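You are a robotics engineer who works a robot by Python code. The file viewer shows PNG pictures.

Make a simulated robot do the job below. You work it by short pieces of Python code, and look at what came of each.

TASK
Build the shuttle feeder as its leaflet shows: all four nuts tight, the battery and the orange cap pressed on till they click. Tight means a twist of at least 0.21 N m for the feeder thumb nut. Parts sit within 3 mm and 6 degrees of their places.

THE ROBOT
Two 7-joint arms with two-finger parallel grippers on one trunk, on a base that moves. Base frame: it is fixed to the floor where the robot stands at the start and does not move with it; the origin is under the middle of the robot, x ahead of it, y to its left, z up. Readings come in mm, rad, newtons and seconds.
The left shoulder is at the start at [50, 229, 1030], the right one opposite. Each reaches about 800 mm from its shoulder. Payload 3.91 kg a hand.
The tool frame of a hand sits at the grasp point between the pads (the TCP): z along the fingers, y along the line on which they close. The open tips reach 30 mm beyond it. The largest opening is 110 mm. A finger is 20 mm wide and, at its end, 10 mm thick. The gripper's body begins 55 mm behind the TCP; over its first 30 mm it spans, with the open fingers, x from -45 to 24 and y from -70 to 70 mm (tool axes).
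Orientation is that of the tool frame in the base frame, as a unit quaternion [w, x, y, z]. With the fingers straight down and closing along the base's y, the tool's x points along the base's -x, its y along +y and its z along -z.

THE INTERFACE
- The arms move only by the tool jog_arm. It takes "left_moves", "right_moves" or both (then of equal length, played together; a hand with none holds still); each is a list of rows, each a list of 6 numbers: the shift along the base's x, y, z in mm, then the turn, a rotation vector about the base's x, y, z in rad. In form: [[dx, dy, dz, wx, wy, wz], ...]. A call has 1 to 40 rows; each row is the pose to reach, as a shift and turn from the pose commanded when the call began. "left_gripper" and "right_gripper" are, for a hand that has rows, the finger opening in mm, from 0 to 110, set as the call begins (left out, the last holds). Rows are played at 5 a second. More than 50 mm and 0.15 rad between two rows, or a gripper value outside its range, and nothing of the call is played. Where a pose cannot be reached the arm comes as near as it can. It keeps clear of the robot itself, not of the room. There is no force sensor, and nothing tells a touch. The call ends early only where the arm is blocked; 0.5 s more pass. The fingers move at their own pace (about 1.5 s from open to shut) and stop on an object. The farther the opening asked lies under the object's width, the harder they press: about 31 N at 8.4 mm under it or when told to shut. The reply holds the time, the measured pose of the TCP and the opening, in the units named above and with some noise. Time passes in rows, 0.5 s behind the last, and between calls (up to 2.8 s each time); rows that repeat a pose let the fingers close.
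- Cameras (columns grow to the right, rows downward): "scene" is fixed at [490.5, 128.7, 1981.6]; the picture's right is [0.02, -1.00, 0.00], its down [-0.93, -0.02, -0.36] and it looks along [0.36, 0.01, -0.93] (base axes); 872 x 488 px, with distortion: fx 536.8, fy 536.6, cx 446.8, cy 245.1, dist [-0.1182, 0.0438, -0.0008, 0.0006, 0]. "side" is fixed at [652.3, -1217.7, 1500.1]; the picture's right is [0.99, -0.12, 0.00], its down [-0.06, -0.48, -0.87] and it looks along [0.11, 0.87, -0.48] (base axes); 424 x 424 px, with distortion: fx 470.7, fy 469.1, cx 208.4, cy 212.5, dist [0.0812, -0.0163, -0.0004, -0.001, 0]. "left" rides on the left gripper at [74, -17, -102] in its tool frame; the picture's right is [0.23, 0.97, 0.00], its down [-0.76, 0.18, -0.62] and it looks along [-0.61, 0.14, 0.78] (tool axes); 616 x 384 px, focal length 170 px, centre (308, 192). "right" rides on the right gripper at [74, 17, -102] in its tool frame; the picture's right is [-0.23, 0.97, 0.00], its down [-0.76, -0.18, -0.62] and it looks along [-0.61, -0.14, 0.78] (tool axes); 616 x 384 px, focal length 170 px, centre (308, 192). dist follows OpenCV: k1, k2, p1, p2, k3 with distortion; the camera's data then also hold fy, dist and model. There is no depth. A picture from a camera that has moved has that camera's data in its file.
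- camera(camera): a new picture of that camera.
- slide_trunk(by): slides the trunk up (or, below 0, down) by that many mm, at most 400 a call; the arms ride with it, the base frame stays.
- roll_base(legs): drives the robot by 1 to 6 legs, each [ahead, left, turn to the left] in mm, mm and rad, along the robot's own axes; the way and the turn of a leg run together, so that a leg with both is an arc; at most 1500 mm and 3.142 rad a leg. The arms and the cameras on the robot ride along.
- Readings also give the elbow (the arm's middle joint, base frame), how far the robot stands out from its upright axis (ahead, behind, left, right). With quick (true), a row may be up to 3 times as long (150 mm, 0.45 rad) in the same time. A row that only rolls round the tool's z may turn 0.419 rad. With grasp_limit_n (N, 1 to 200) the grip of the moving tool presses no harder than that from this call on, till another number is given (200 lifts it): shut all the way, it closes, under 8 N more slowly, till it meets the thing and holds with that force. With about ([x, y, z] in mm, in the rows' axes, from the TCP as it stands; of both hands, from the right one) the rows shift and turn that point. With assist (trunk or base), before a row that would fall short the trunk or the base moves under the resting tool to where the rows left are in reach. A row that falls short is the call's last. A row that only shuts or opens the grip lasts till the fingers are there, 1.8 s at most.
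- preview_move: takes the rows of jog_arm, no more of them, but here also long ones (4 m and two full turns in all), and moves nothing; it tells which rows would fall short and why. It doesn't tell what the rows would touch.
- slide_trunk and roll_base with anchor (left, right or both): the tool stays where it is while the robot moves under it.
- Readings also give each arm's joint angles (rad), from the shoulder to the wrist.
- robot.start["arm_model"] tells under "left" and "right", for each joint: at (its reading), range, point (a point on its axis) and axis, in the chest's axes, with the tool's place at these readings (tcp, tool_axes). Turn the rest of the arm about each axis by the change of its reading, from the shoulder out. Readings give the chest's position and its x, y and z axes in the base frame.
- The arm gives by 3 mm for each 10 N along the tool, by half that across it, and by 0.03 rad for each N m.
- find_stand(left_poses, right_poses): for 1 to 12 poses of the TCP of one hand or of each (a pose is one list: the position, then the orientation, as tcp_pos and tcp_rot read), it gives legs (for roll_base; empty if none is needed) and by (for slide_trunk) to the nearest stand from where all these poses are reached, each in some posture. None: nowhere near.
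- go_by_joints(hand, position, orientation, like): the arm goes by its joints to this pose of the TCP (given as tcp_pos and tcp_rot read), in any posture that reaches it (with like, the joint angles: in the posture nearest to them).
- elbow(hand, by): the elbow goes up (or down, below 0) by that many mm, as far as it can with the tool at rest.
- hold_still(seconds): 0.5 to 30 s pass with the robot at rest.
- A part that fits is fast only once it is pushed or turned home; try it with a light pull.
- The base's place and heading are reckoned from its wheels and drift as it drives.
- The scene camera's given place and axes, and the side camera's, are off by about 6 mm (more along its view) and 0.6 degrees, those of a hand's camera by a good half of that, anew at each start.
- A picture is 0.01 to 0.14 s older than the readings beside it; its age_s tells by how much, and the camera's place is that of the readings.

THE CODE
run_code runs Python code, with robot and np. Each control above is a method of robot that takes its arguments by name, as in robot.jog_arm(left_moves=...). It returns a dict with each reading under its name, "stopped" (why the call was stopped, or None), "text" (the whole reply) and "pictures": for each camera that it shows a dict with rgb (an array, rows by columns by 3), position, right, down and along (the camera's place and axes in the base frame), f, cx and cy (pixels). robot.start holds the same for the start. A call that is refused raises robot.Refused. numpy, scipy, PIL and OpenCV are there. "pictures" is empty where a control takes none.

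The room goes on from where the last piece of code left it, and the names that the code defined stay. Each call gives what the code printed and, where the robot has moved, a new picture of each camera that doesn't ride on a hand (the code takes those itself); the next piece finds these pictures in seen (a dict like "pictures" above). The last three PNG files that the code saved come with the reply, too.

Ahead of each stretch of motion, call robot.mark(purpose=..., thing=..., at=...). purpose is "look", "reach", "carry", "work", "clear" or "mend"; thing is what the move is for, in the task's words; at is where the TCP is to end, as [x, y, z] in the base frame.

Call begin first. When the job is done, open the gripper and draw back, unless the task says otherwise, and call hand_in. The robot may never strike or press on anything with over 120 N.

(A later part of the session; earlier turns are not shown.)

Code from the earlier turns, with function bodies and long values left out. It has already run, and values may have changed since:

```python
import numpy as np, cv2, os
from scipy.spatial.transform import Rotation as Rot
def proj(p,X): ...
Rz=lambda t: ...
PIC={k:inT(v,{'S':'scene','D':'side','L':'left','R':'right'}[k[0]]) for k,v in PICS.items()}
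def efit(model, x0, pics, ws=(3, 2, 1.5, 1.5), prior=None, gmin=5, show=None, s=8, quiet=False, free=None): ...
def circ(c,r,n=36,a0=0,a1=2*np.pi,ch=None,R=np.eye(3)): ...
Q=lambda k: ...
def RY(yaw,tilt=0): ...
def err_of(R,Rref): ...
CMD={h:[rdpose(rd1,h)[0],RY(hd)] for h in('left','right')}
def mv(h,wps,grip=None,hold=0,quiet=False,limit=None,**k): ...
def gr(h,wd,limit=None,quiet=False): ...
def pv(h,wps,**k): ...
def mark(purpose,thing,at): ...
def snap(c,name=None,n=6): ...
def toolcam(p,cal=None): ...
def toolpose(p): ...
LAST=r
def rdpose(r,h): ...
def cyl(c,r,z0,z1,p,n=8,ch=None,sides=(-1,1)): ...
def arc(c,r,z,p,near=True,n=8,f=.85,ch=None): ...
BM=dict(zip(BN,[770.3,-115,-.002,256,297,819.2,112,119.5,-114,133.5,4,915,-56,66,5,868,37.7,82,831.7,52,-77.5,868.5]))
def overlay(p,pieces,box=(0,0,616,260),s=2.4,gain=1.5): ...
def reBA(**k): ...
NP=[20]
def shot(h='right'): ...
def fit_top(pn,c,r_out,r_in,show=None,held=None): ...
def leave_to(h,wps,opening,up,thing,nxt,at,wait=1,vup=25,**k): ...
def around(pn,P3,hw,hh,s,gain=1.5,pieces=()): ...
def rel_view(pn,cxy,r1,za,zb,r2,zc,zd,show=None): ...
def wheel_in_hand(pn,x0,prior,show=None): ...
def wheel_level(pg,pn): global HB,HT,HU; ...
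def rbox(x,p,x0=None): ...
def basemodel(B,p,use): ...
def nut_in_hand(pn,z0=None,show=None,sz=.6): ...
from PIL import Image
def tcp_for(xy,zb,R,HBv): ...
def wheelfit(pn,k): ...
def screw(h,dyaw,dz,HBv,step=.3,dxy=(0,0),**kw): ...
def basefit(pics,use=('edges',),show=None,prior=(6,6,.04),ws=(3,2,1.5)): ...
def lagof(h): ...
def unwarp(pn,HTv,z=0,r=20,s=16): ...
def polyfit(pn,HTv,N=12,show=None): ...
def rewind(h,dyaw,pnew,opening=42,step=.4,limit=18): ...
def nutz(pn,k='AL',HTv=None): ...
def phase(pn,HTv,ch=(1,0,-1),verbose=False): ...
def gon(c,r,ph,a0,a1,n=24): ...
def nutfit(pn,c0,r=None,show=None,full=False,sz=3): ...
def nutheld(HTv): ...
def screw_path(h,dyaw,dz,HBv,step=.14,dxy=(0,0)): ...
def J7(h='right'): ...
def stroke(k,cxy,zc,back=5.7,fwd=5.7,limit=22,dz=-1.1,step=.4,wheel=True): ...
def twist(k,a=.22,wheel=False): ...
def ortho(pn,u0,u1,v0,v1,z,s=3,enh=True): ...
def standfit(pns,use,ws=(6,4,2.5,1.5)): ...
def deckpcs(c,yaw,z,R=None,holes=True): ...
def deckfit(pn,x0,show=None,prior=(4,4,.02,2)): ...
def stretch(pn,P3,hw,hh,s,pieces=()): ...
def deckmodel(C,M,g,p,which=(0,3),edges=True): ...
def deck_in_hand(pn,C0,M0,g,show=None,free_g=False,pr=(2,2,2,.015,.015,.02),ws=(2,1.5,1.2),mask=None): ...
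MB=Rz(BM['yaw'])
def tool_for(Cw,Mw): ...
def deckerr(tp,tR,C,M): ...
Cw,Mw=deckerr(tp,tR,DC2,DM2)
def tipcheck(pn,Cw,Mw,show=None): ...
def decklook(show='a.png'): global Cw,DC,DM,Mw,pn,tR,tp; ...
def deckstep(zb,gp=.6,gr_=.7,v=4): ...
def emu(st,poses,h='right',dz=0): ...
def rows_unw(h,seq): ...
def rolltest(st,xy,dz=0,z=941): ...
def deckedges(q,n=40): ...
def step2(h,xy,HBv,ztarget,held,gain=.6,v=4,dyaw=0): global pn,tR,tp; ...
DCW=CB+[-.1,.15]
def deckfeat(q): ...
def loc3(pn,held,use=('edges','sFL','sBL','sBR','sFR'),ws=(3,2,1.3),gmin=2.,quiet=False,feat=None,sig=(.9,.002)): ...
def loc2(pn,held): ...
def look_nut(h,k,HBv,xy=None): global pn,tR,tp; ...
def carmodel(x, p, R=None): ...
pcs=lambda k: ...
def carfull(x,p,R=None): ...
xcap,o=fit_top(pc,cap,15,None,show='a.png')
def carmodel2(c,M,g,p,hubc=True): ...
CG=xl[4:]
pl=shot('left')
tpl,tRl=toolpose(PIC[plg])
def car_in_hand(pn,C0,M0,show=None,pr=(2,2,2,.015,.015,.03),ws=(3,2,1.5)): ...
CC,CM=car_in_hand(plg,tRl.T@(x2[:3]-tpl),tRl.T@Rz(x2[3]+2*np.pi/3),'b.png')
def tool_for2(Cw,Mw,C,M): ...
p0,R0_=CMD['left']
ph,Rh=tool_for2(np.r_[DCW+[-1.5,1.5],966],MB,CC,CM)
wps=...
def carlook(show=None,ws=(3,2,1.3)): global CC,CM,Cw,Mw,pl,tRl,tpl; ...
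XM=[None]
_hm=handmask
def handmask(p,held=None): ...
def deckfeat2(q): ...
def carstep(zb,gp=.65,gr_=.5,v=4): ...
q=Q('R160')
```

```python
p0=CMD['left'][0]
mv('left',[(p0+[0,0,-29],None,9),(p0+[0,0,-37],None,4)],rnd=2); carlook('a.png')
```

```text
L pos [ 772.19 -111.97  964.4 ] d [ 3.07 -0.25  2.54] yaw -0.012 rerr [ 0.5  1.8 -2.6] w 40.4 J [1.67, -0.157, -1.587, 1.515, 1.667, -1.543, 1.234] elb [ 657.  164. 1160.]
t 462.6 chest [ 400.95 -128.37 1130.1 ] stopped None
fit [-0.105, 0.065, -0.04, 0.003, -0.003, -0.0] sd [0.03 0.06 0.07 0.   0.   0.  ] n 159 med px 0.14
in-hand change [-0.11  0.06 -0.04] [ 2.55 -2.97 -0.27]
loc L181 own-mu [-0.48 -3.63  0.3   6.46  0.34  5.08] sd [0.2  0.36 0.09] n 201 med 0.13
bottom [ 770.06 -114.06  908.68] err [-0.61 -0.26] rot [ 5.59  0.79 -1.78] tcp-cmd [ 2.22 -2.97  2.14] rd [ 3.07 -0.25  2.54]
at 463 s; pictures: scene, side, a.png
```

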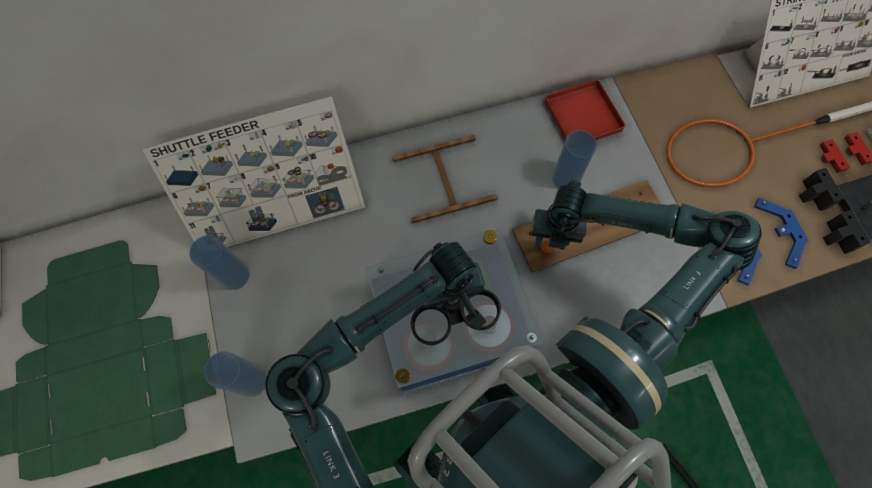

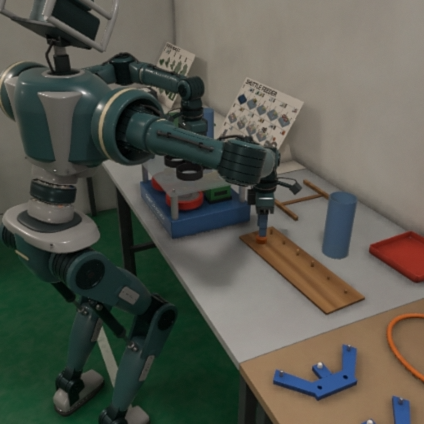

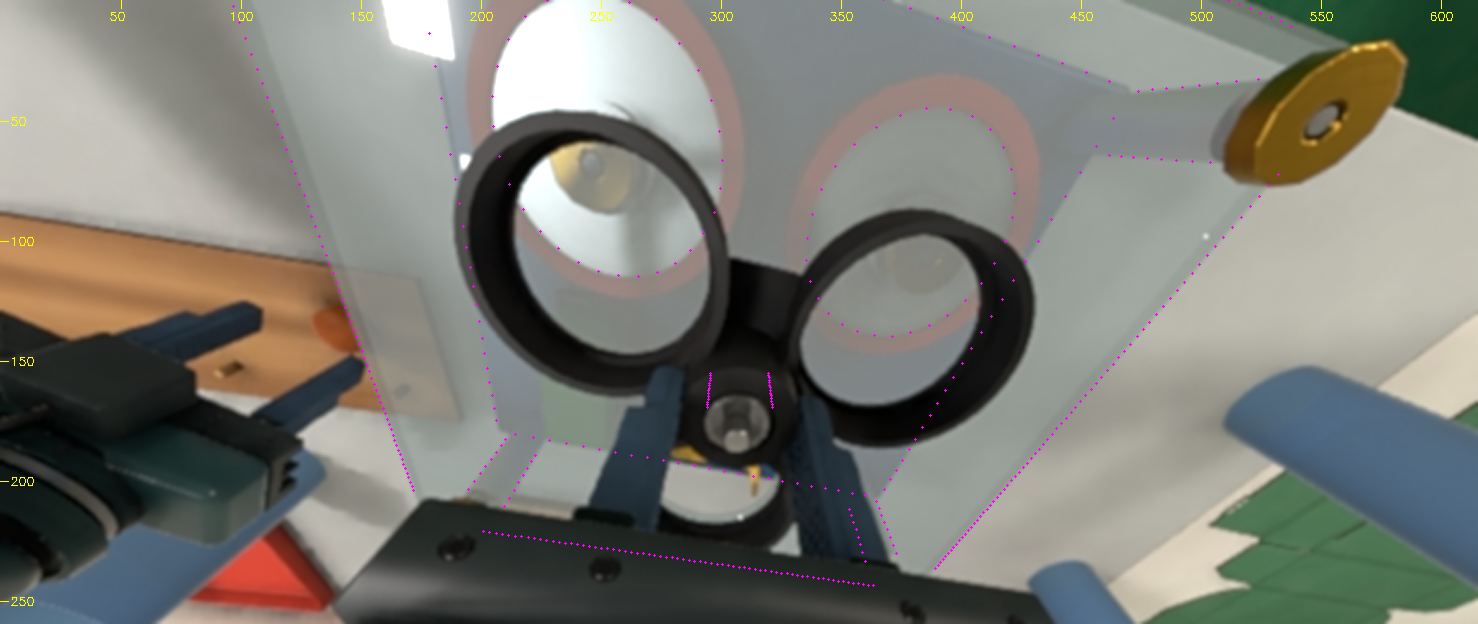

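```python
def tubem(c,r,z0,z1,p,inner=False):
    o=cyl(np.array(c),r,z0+5,z1-5,p,16)+[arc(np.array(c),r,z0,p,True,14,.3),arc(np.array(c),r,z1,p,False,14,.3)]
    return o
TB={}
for k,c,pns in [('t1',[765,355],['sE','R131','L178','L132']),('t2',[1023,352],['sE','L178','L181']),('t3',[1034.7,-505.5],['sD','dD','R160'])]:
    pics=[]
    for n in pns:
        q=Q(n); q.pop('mask',None)
        if PIC[n]['kind'] in('left','right'): q['mask']=_hm(PIC[n],None)
        pics.append(q)
    TB[k]=efit(lambda x,p:tubem(x[:2],x[2],757.2,x[3],p),[*c,35,925],pics,ws=(4,2.5,1.5,1.5),prior=[8,8,2,5],show={'t1':'a.png','t2':'b.png','t3':'c.png'}[k])
```

```text
fit [770.878, 359.924, 36.046, 927.388] sd [0.13 0.18 0.1  0.46] n 190 med px 0.33
fit [1028.18, 352.492, 35.168, 929.322] sd [0.34 0.34 0.22 1.03] n 108 med px 0.28
fit [1035.35, -504.409, 35.822, 925.839] sd [0.13 0.14 0.08 0.39] n 137 med px 0.3
at 463 s; pictures: a.png, b.png, c.png
```

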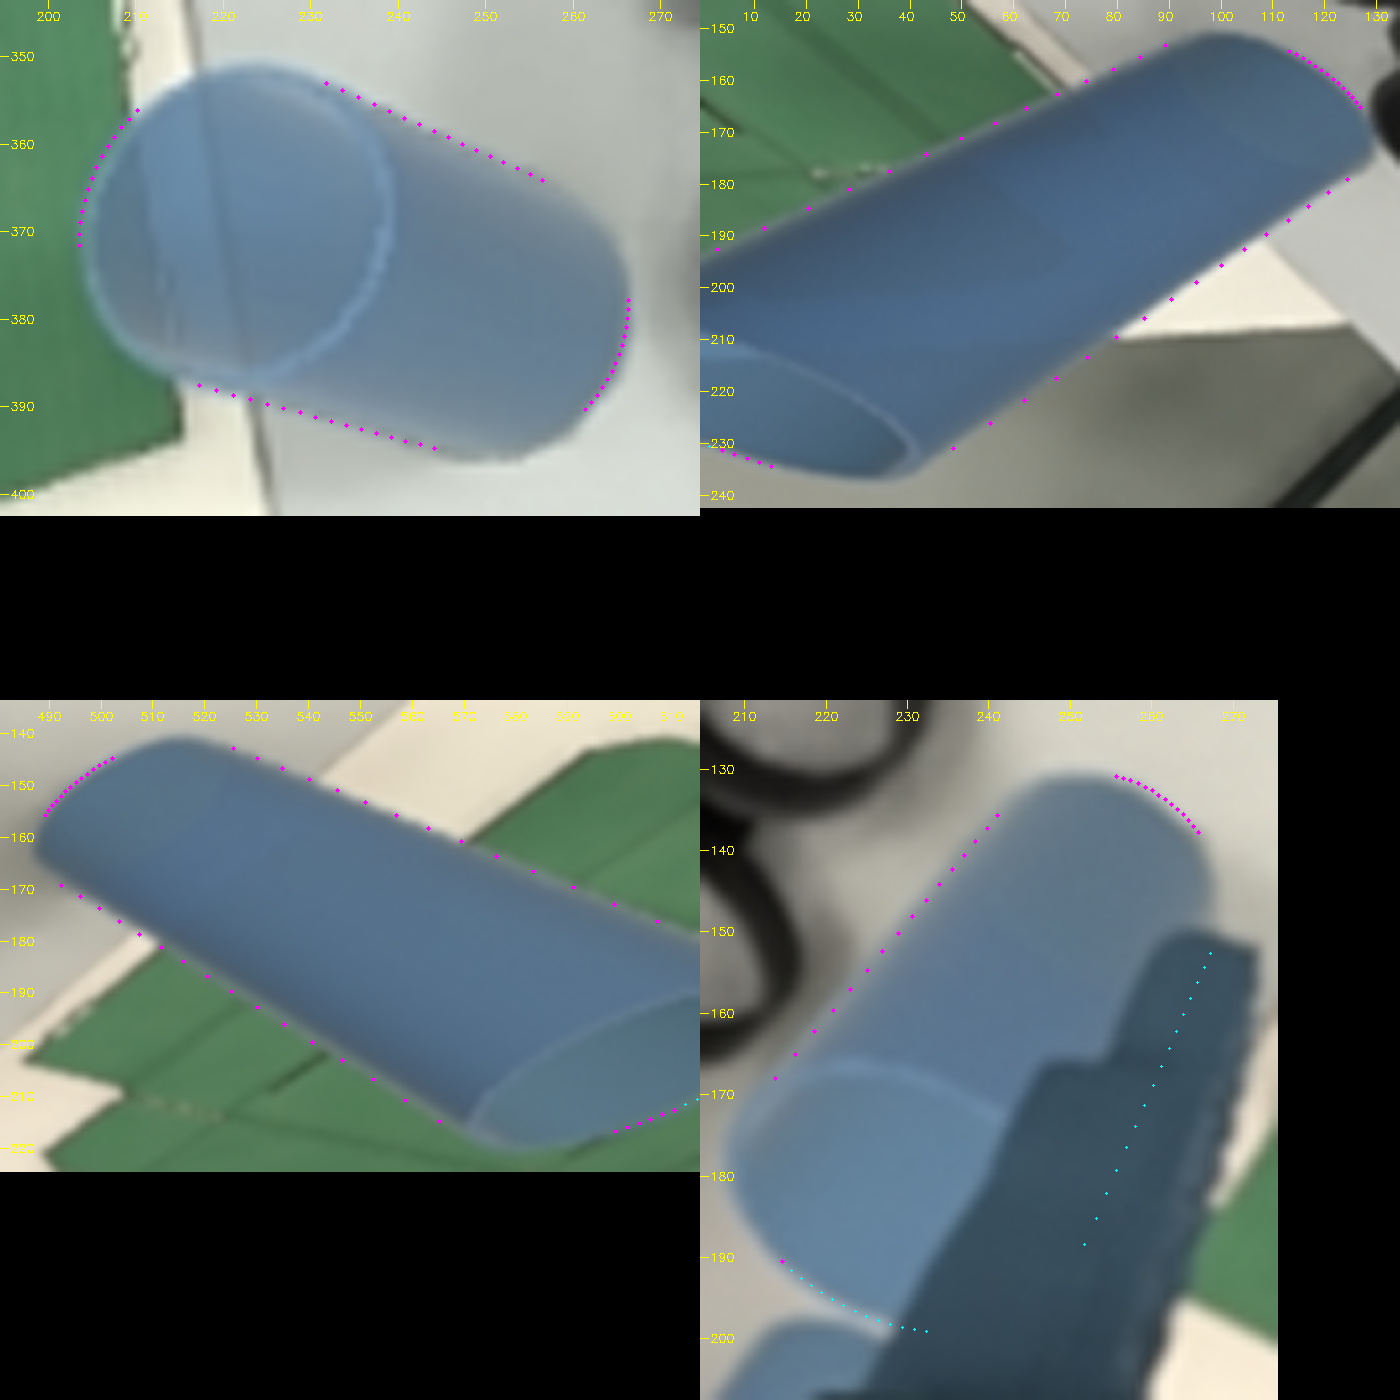

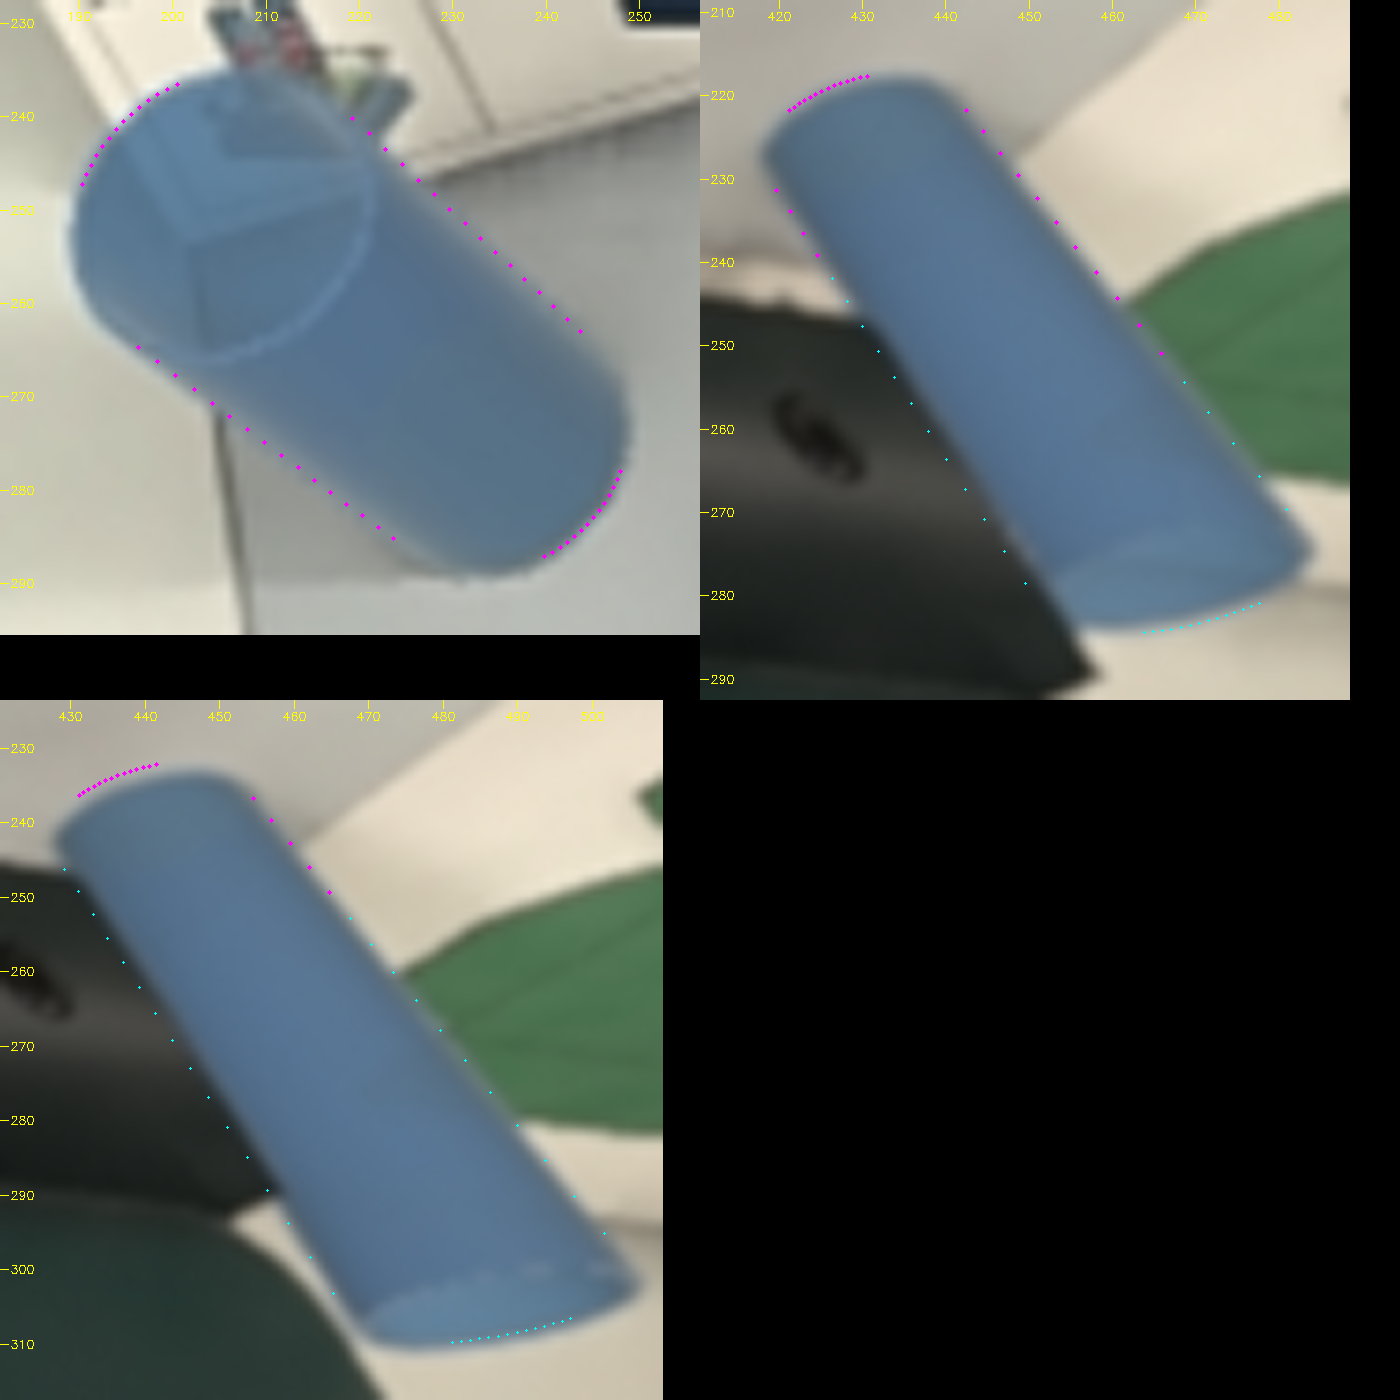

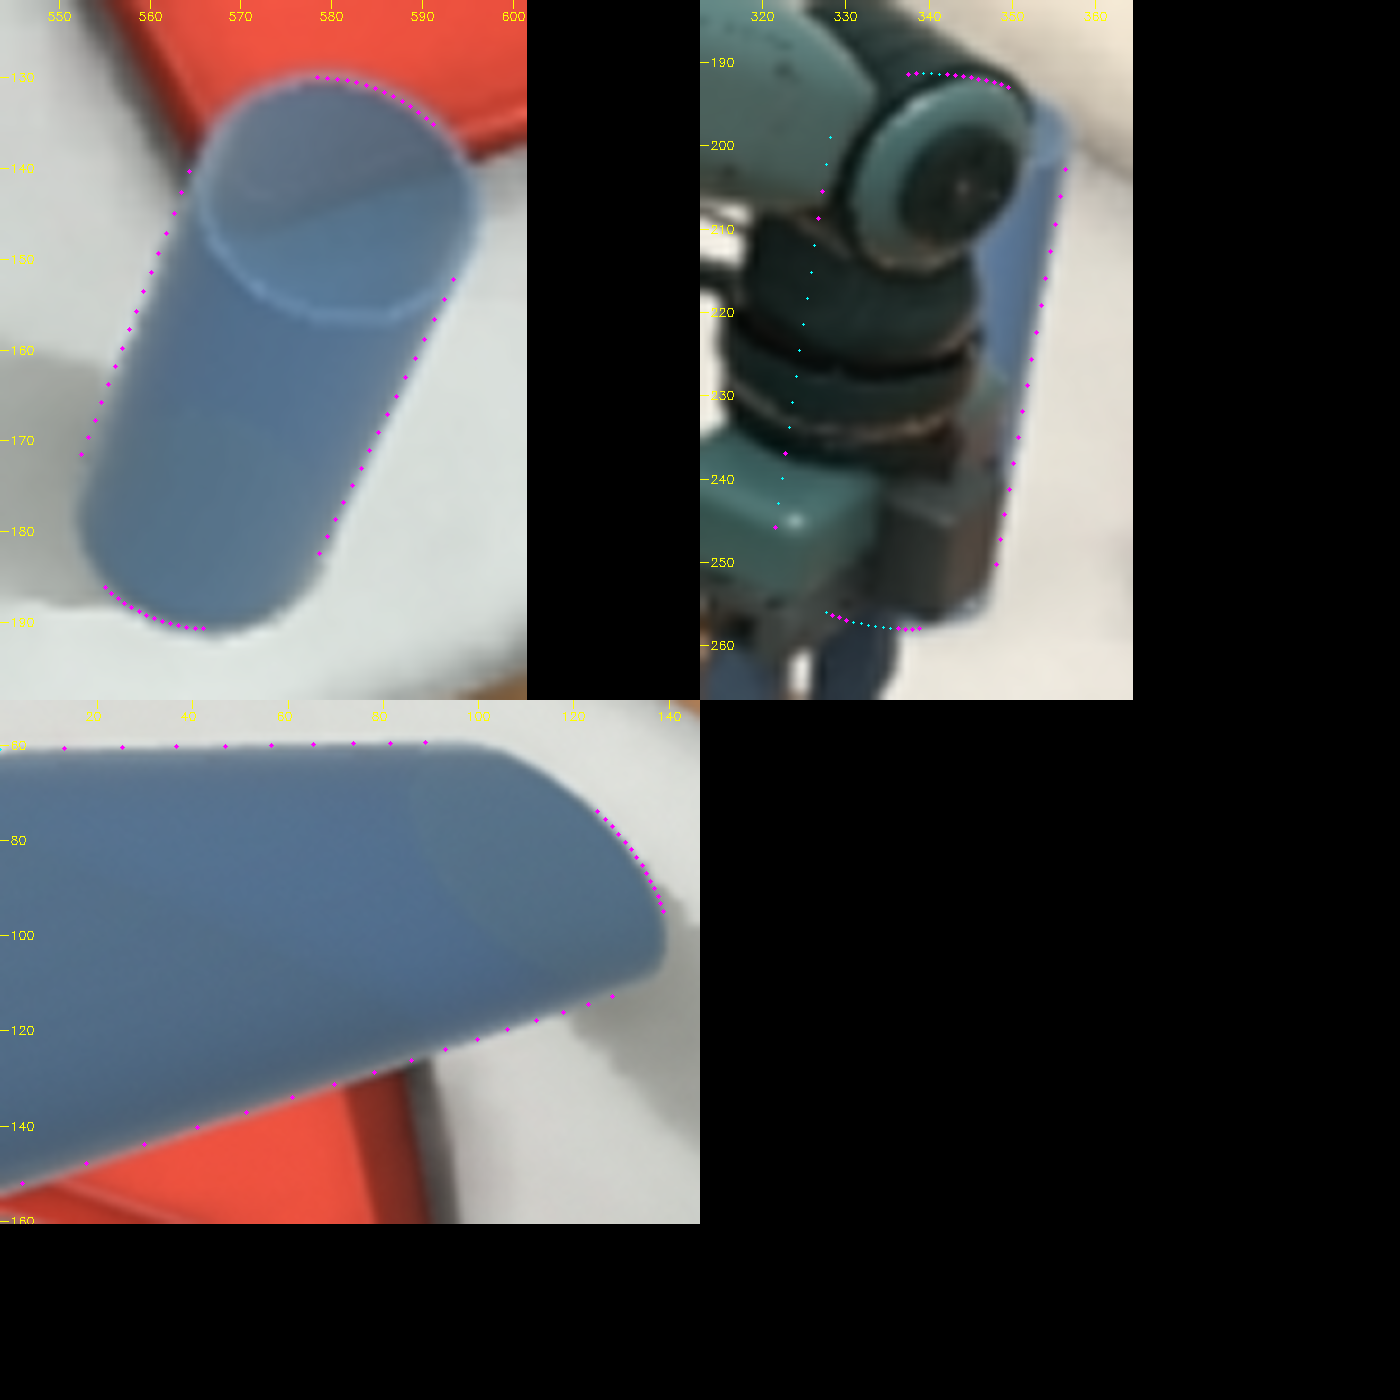

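```python
Rt=RY(-.8); t1=TB['t1'][:2]
wpsl=[(np.r_[772,20,1035],RY(-.25)),(np.r_[t1+[-2,-25],1025],Rt),(np.r_[t1+[-2,1],985],Rt,25)]
pv('left',[(CMD['left'][0]+[0,0,50],None)]+wpsl)
leave_to('left',wpsl,62,45,'carousel','tube',np.r_[t1,905],rnd=35,wait=2,vup=18)
pl=shot('left')
snap('scene','sF',24); q=Q('sF'); q.pop('mask',None)
xcar=efit(lambda x,p:carmodel2([x[0],x[1],908],Rz(x[2]),CG,p,False),[*DCW,0],[q],ws=(2,1.5,1.2),prior=[2,2,.03],show='a.png')
pc=shot('right'); xcap,o=fit_top(pc,np.r_[xcap[:2],781],16,None)
q=Q(pc); q.pop('mask',None)
xk=efit(lambda x,p:[circ([x[0],x[1],x[3]],x[2],32),arc(x[:2],x[2],x[4],p,True,12,.7)],[*xcap[:2],16,781,767],[q,Q('R114'),Q('R160')],ws=(3,2,1.5),prior=[3,3,1,3,3],show='b.png')
```

```text
every row is in reach
L pos [773.32 361.26 984.8 ] d [ 4.44  0.34 -0.2 ] yaw -0.802 rerr [-4.5  0.4 -1.9] w 62.2 J [1.628, 0.808, -1.51, 1.386, 1.595, -1.679, -0.644] elb [ 476.  387. 1140.]
t 467.0 chest [ 401.76 -127.48 1129.5 ] stopped None
fit [770.134, -113.035, -0.005] sd [0.09 0.09 0.  ] n 169 med px 0.1
fit [864.523, -384.277, 16.029, 1.0] sd [0.09 0.09 0.06 0.3 ] n 32 med px 0.08
in tool [ 0.3  -2.69 55.56] tcp [ 863.25 -386.51  836.56]
fit [865.892, -385.477, 15.674, 784.514, 770.216] sd [0.08 0.09 0.06 0.21 0.35] n 106 med px 0.24
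at 467 s; pictures: scene, side, a.png, b.png
```

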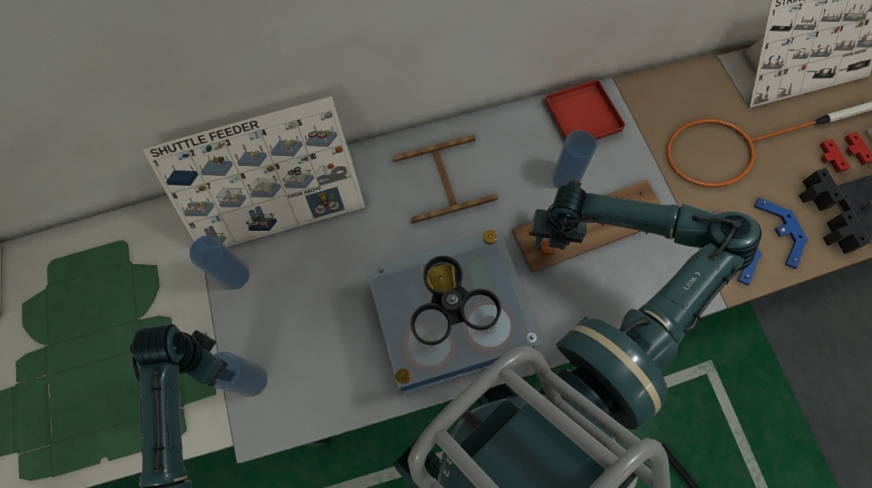

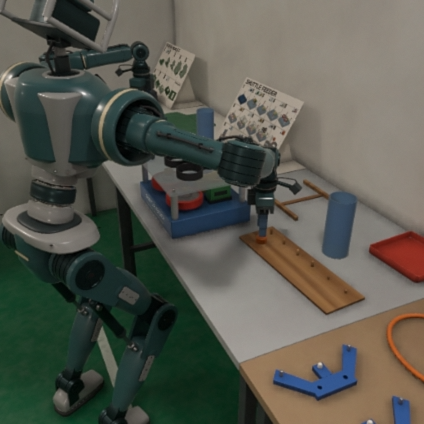

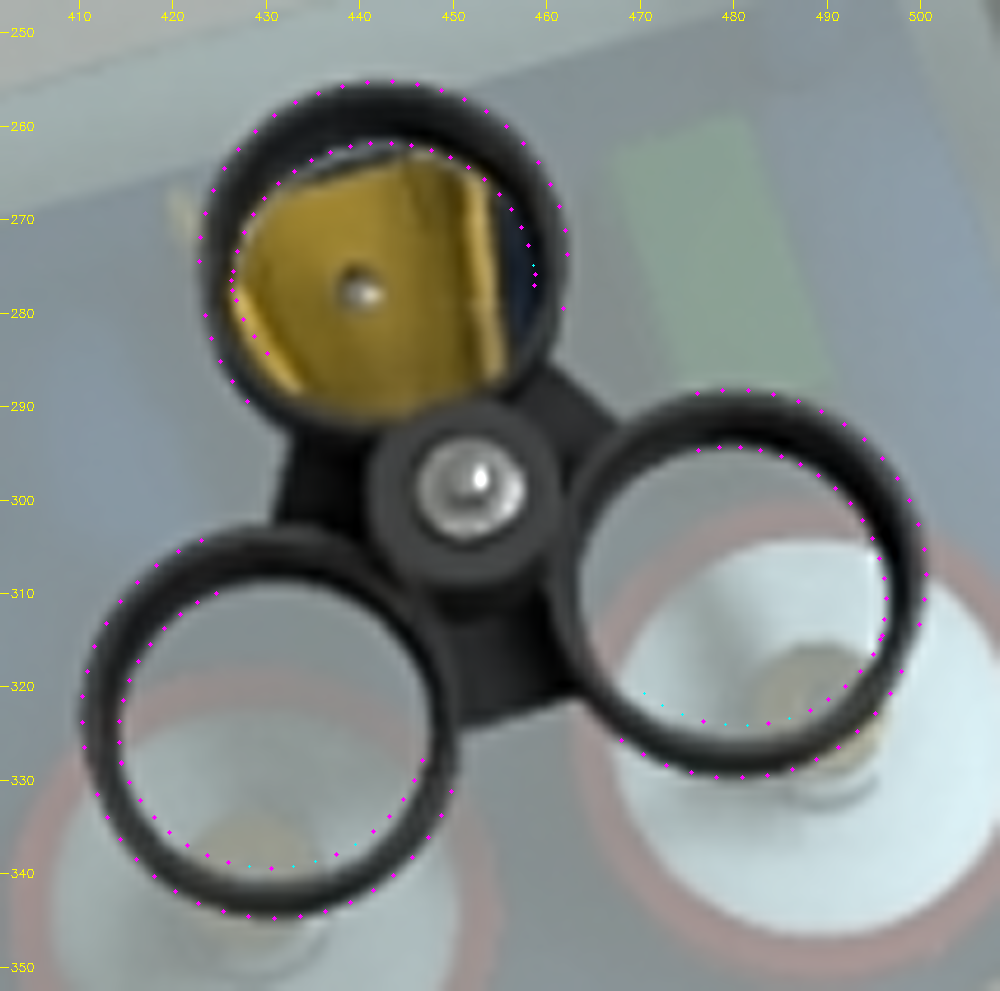

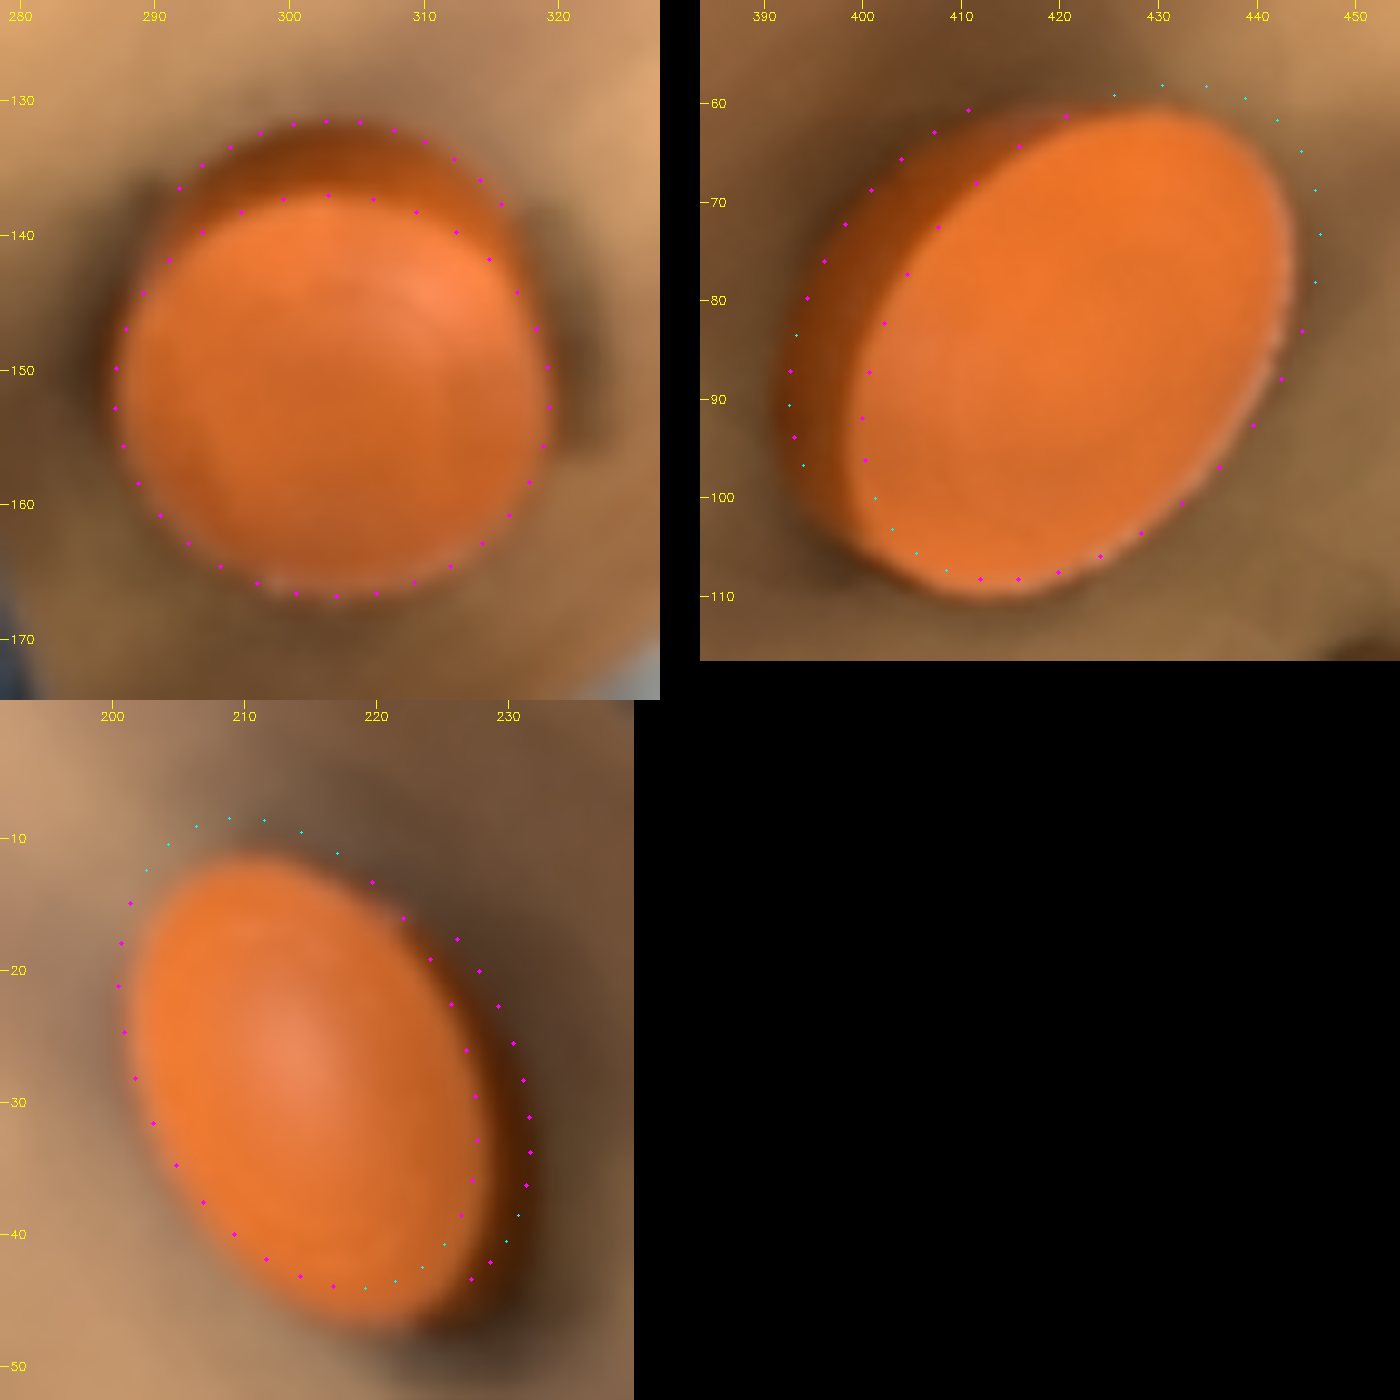

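```python
mark('reach','orange cap',np.r_[865,-384.7,802.5])
p0=CMD['right'][0]
mv('right',[(p0+[1.5,1.6,-20],None,14),(p0+[1.5,1.6,-32.5],None,8)],rnd=3)
gr('right',0,200)
NP[0]+=1; pg='R'+str(NP[0]); snap('right',pg,16)
def capfit(pn,x0,prior,show=None):
    tq=toolcam(PIC[pn]); tq.pop('mask',None); ch=(1,-.3,-.7)
    return efit(lambda x,p:[circ(x[:3],x[3],16,-.95,.95),circ(x[:3],x[3],16,np.pi-.95,np.pi+.95),circ(x[:3]+[0,0,x[4]],x[3],14,-.8,.8)],x0,[tq],ws=(3,2,1.5),prior=prior,show=show,gmin=3)
tp,tR=toolpose(PIC[pg]); print(tp,rdpose(LAST,'right')[0])
capfit(pg,[0,0,20.5,16,14],[3,2,3,.001,2],'a.png')
xq=capfit(pg,[0,0,(tp[2]+rdpose(LAST,'right')[0][2])/2-782,16,14],[3,2,.001,1,2])
# same measure in the hover picture, for scale
tq=toolcam(PIC[pc]); capfit(pc,[.3,-2.7,55,16,14],[3,2,3,.001,2])
```

```text
R pos [ 866.47 -384.84  802.  ] d [-0.53 -1.44 -3.5 ] yaw 2.681 rerr [-3.7  1.5 -2.7] w 46.3 J [0.995, 1.567, -1.464, 2.021, -1.791, 1.155, 1.386] elb [ 684. -590. 1119.]
t 468.3 chest [ 401.76 -127.48 1129.5 ] stopped None
R pos [ 866.44 -384.94  802.1 ] d [-0.56 -1.54 -3.4 ] yaw 2.681 rerr [-3.7  1.5 -2.7] w 30.9 J [0.995, 1.567, -1.464, 2.021, -1.789, 1.155, 1.384] elb [ 684. -590. 1119.]
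t 469.1 chest [ 401.76 -127.48 1129.5 ] stopped None
[ 866.68 -384.96  803.45] [ 866.44 -384.94  802.1 ]
fit [0.275, -0.05, 21.966, 16.0, 15.185] sd [0.31 0.12 0.52 0.   0.34] n 46 med px 0.1
fit [0.985, 0.13, 20.777, 15.843, 15.038] sd [0.07 0.12 0.   0.07 0.31] n 46 med px 0.11
fit [0.47, -2.638, 55.176, 16.0, 14.884] sd [0.29 0.14 0.64 0.   0.41] n 46 med px 0.08
at 469 s; pictures: scene, side, a.png
```

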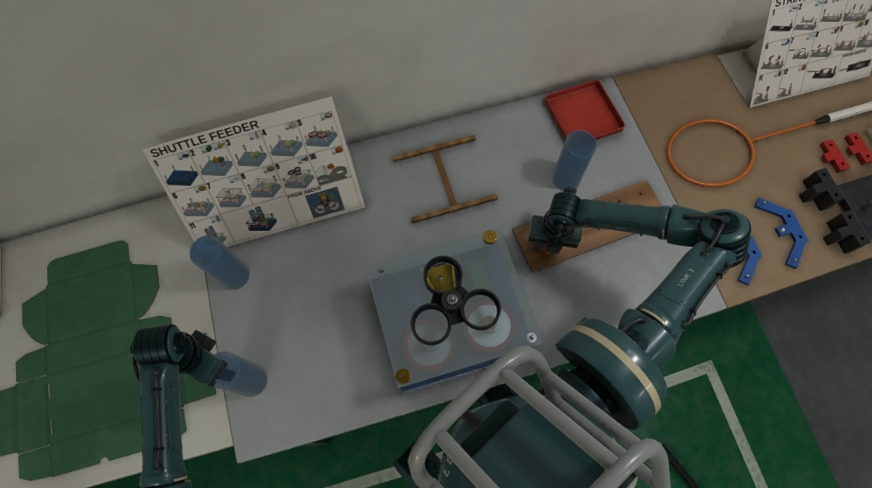

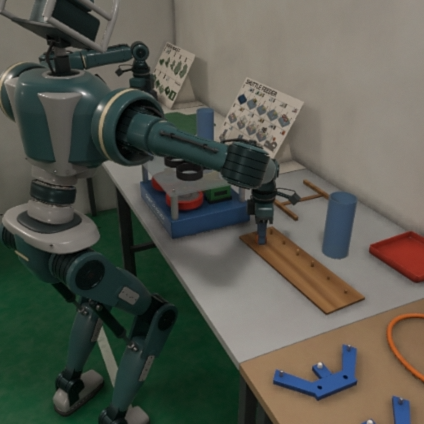

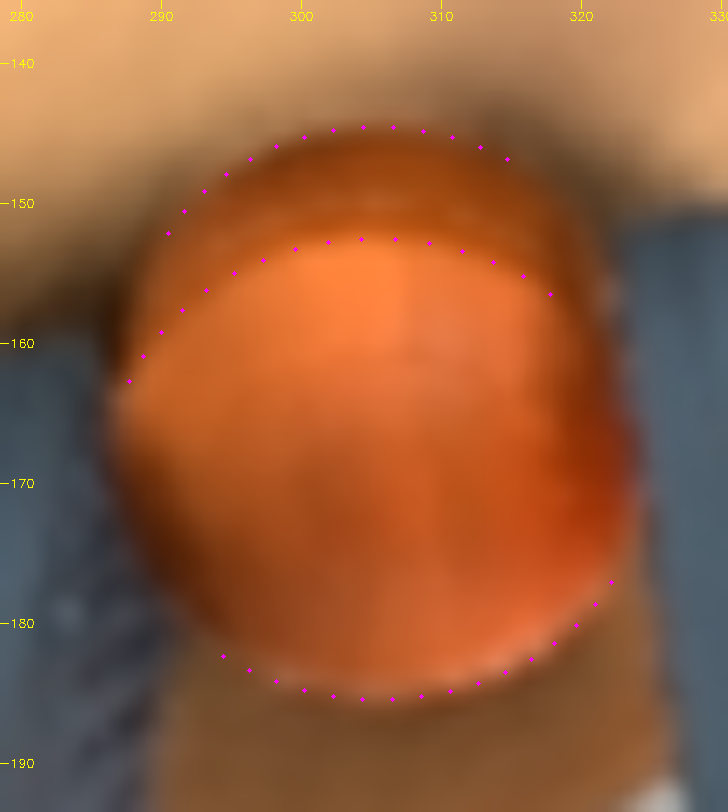

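```python
HT=np.array([.4,0,21.8]); HB=HT+[0,0,15.]
t=np.linspace(0,2*np.pi,12); held=[HT+[16.5*np.cos(a),16.5*np.sin(a),z] for a in t for z in (0,15)]
SP=DCW+[-.1,.3]; p0,R1=CMD['right']; off=np.array([-.3,1.2])
mark('carry','orange cap',tcp_for(SP,948.5,R1,HB))
wps=[(p0+[0,0,25],None,18),(p0+[-8,12,185],None),(np.r_[800,-200,1045],None),(tcp_for(SP+off,1000,R1,HB),None),(tcp_for(SP+off,981,R1,HB),None,14)]
pv('right',wps); mv('right',wps,rnd=28)
pn=shot('right'); print(capfit(pn,[*HT,16,15],[2,2,.3,.1,1]))
def carfeat(q):
    o=deckfeat(q)[:4]+deckfeat(q)[6:]
    return o+carmodel2([*(DCW+[-.3,.4]),908.3],Rz(-.005),CG,q,False)[0::2]
tp,tR=loc3(pn,held,feat=carfeat,ws=(4,2.5,1.5,1.3)); bot=tp+tR@HB; print(bot,bot[:2]-SP,tp-CMD['right'][0])
q=Q(pn); Image.fromarray(overlay(q,basemodel(BM,q,['edges','sFL','sBL','sBR','sFR'])+carfeat(q))).save('b.png')
Image.fromarray(stretch(pn,np.r_[SP,960],45,40,10,[circ(np.r_[SP,958.5],4.5,12),circ(np.r_[SP,948.5],11.7,24),circ(np.r_[SP,947],20.6,30)])).save('a.png')
```

```text
every row is in reach
R pos [ 768.04 -114.41 1013.6 ] d [-1.88 -2.28 -4.2 ] yaw 2.681 rerr [-3.7  1.5 -2.7] w 30.9 J [1.634, 0.764, -1.361, 2.203, -1.381, 1.749, 2.344] elb [ 837. -402. 1147.]
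t 472.5 chest [ 401.73 -127.58 1129.4 ] stopped None
fit [0.13, -0.403, 21.838, 15.709, 17.179] sd [0.22 0.17 0.3  0.12 0.42] n 46 med px 0.26
[ 0.13 -0.4  21.84 15.71 17.18]
loc R185 own-mu [ 1.3  -0.11 -0.34  1.93 -0.99  1.88] sd [0.25 0.21 0.1 ] n 310 med 0.15
[ 769.72 -115.06  976.42] [-0.85 -1.55] [-0.51 -2.74 -4.58]
at 472 s; pictures: scene, side, b.png, a.png
```

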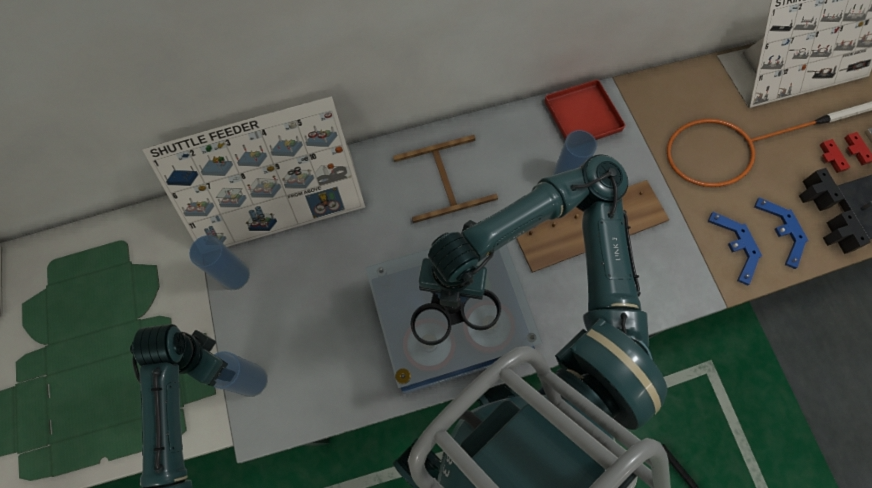

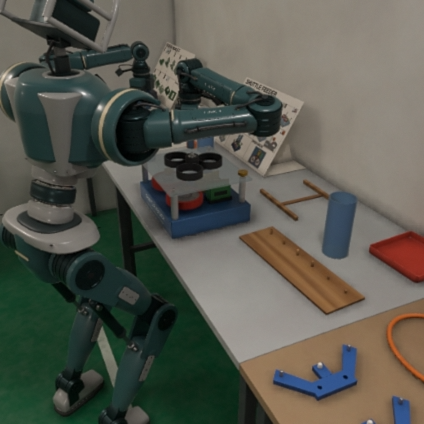

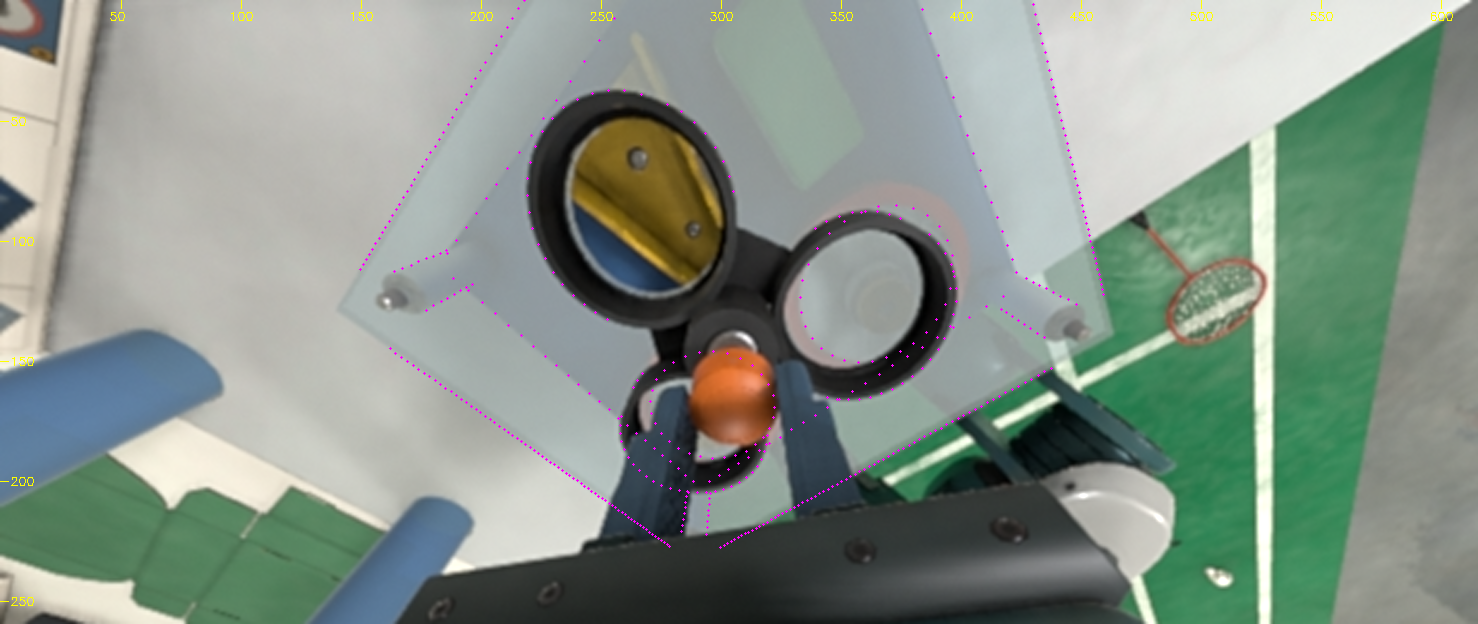

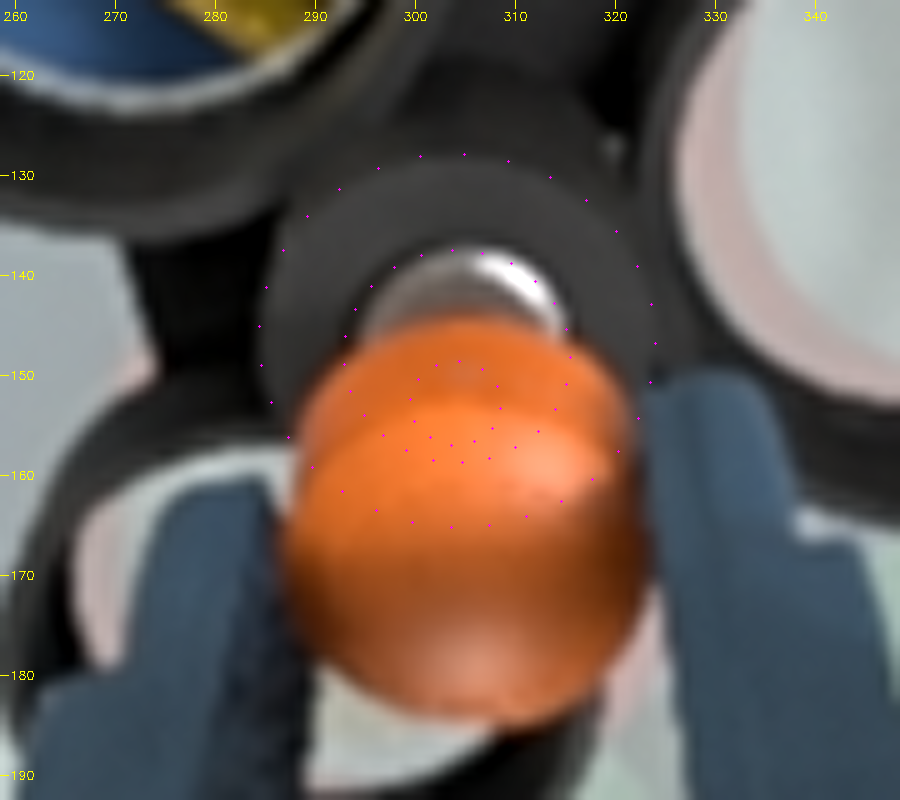

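```python
def loc2(pn,held): return loc3(pn,held,feat=carfeat,ws=(2.5,1.6,1.3))
xy=SP+[-.1,-.2]
bot=step2('right',xy,HB,961.5,held,gain=.7,v=5)
bot=step2('right',xy,HB,955,held,v=3)
if bot[2]<957: bot=step2('right',xy,HB,949.5,held,v=3)
print(capfit(pn,[*HT,16,15],[2,2,.3,.1,1]))
Image.fromarray(stretch(pn,np.r_[SP,960],45,40,10)).save('a.png')
```

```text
R pos [ 769.96 -113.04  998.7 ] d [-0.49 -1.85 -4.18] yaw 2.681 rerr [-3.   3.4 -2.7] w 30.9 J [1.604, 0.764, -1.382, 2.206, -1.422, 1.726, 2.34] elb [ 841. -402. 1141.]
t 473.7 chest [ 401.76 -127.48 1129.4 ] stopped None
loc R186 own-mu [ 0.96  0.49 -0.61  1.77 -2.09  2.57] sd [0.27 0.19 0.1 ] n 320 med 0.17
bottom [ 771.26 -113.13  961.99] [0.79 0.57] tcp-cmd [ 0.49 -1.76 -4.09]
R pos [ 769.41 -112.44  992.3 ] d [-0.56 -0.91 -3.59] yaw 2.681 rerr [-5.6  2.3 -2.7] w 30.9 J [1.59, 0.764, -1.393, 2.211, -1.442, 1.719, 2.342] elb [ 839. -401. 1136.]
t 474.7 chest [ 401.8 -127.7 1129.4] stopped None
loc R187 own-mu [ 0.62 -0.6  -0.11  0.8  -0.68  1.62] sd [0.21 0.18 0.09] n 324 med 0.2
bottom [ 770.46 -113.75  955.43] [-0.01 -0.05] tcp-cmd [ 0.23 -1.9  -3.66]
R pos [ 769.38 -112.22  986.4 ] d [-0.6  -0.72 -3.56] yaw 2.679 rerr [-5.6  2.3 -4.7] w 30.9 J [1.58, 0.766, -1.401, 2.217, -1.456, 1.712, 2.344] elb [ 840. -403. 1135.]
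t 475.6 chest [ 401.67 -127.77 1129.4 ] stopped None
loc R188 own-mu [-0.25 -0.17 -0.23  0.36 -6.7   3.79] sd [0.24 0.16 0.09] n 319 med 0.18
bottom [ 770.08 -113.87  950.1 ] [-0.4  -0.17] tcp-cmd [-0.39 -2.04 -3.06]
fit [0.614, -0.151, 21.827, 15.508, 16.512] sd [0.19 0.13 0.3  0.08 0.34] n 46 med px 0.11
[ 0.61 -0.15 21.83 15.51 16.51]
at 476 s; pictures: scene, side, a.png
```

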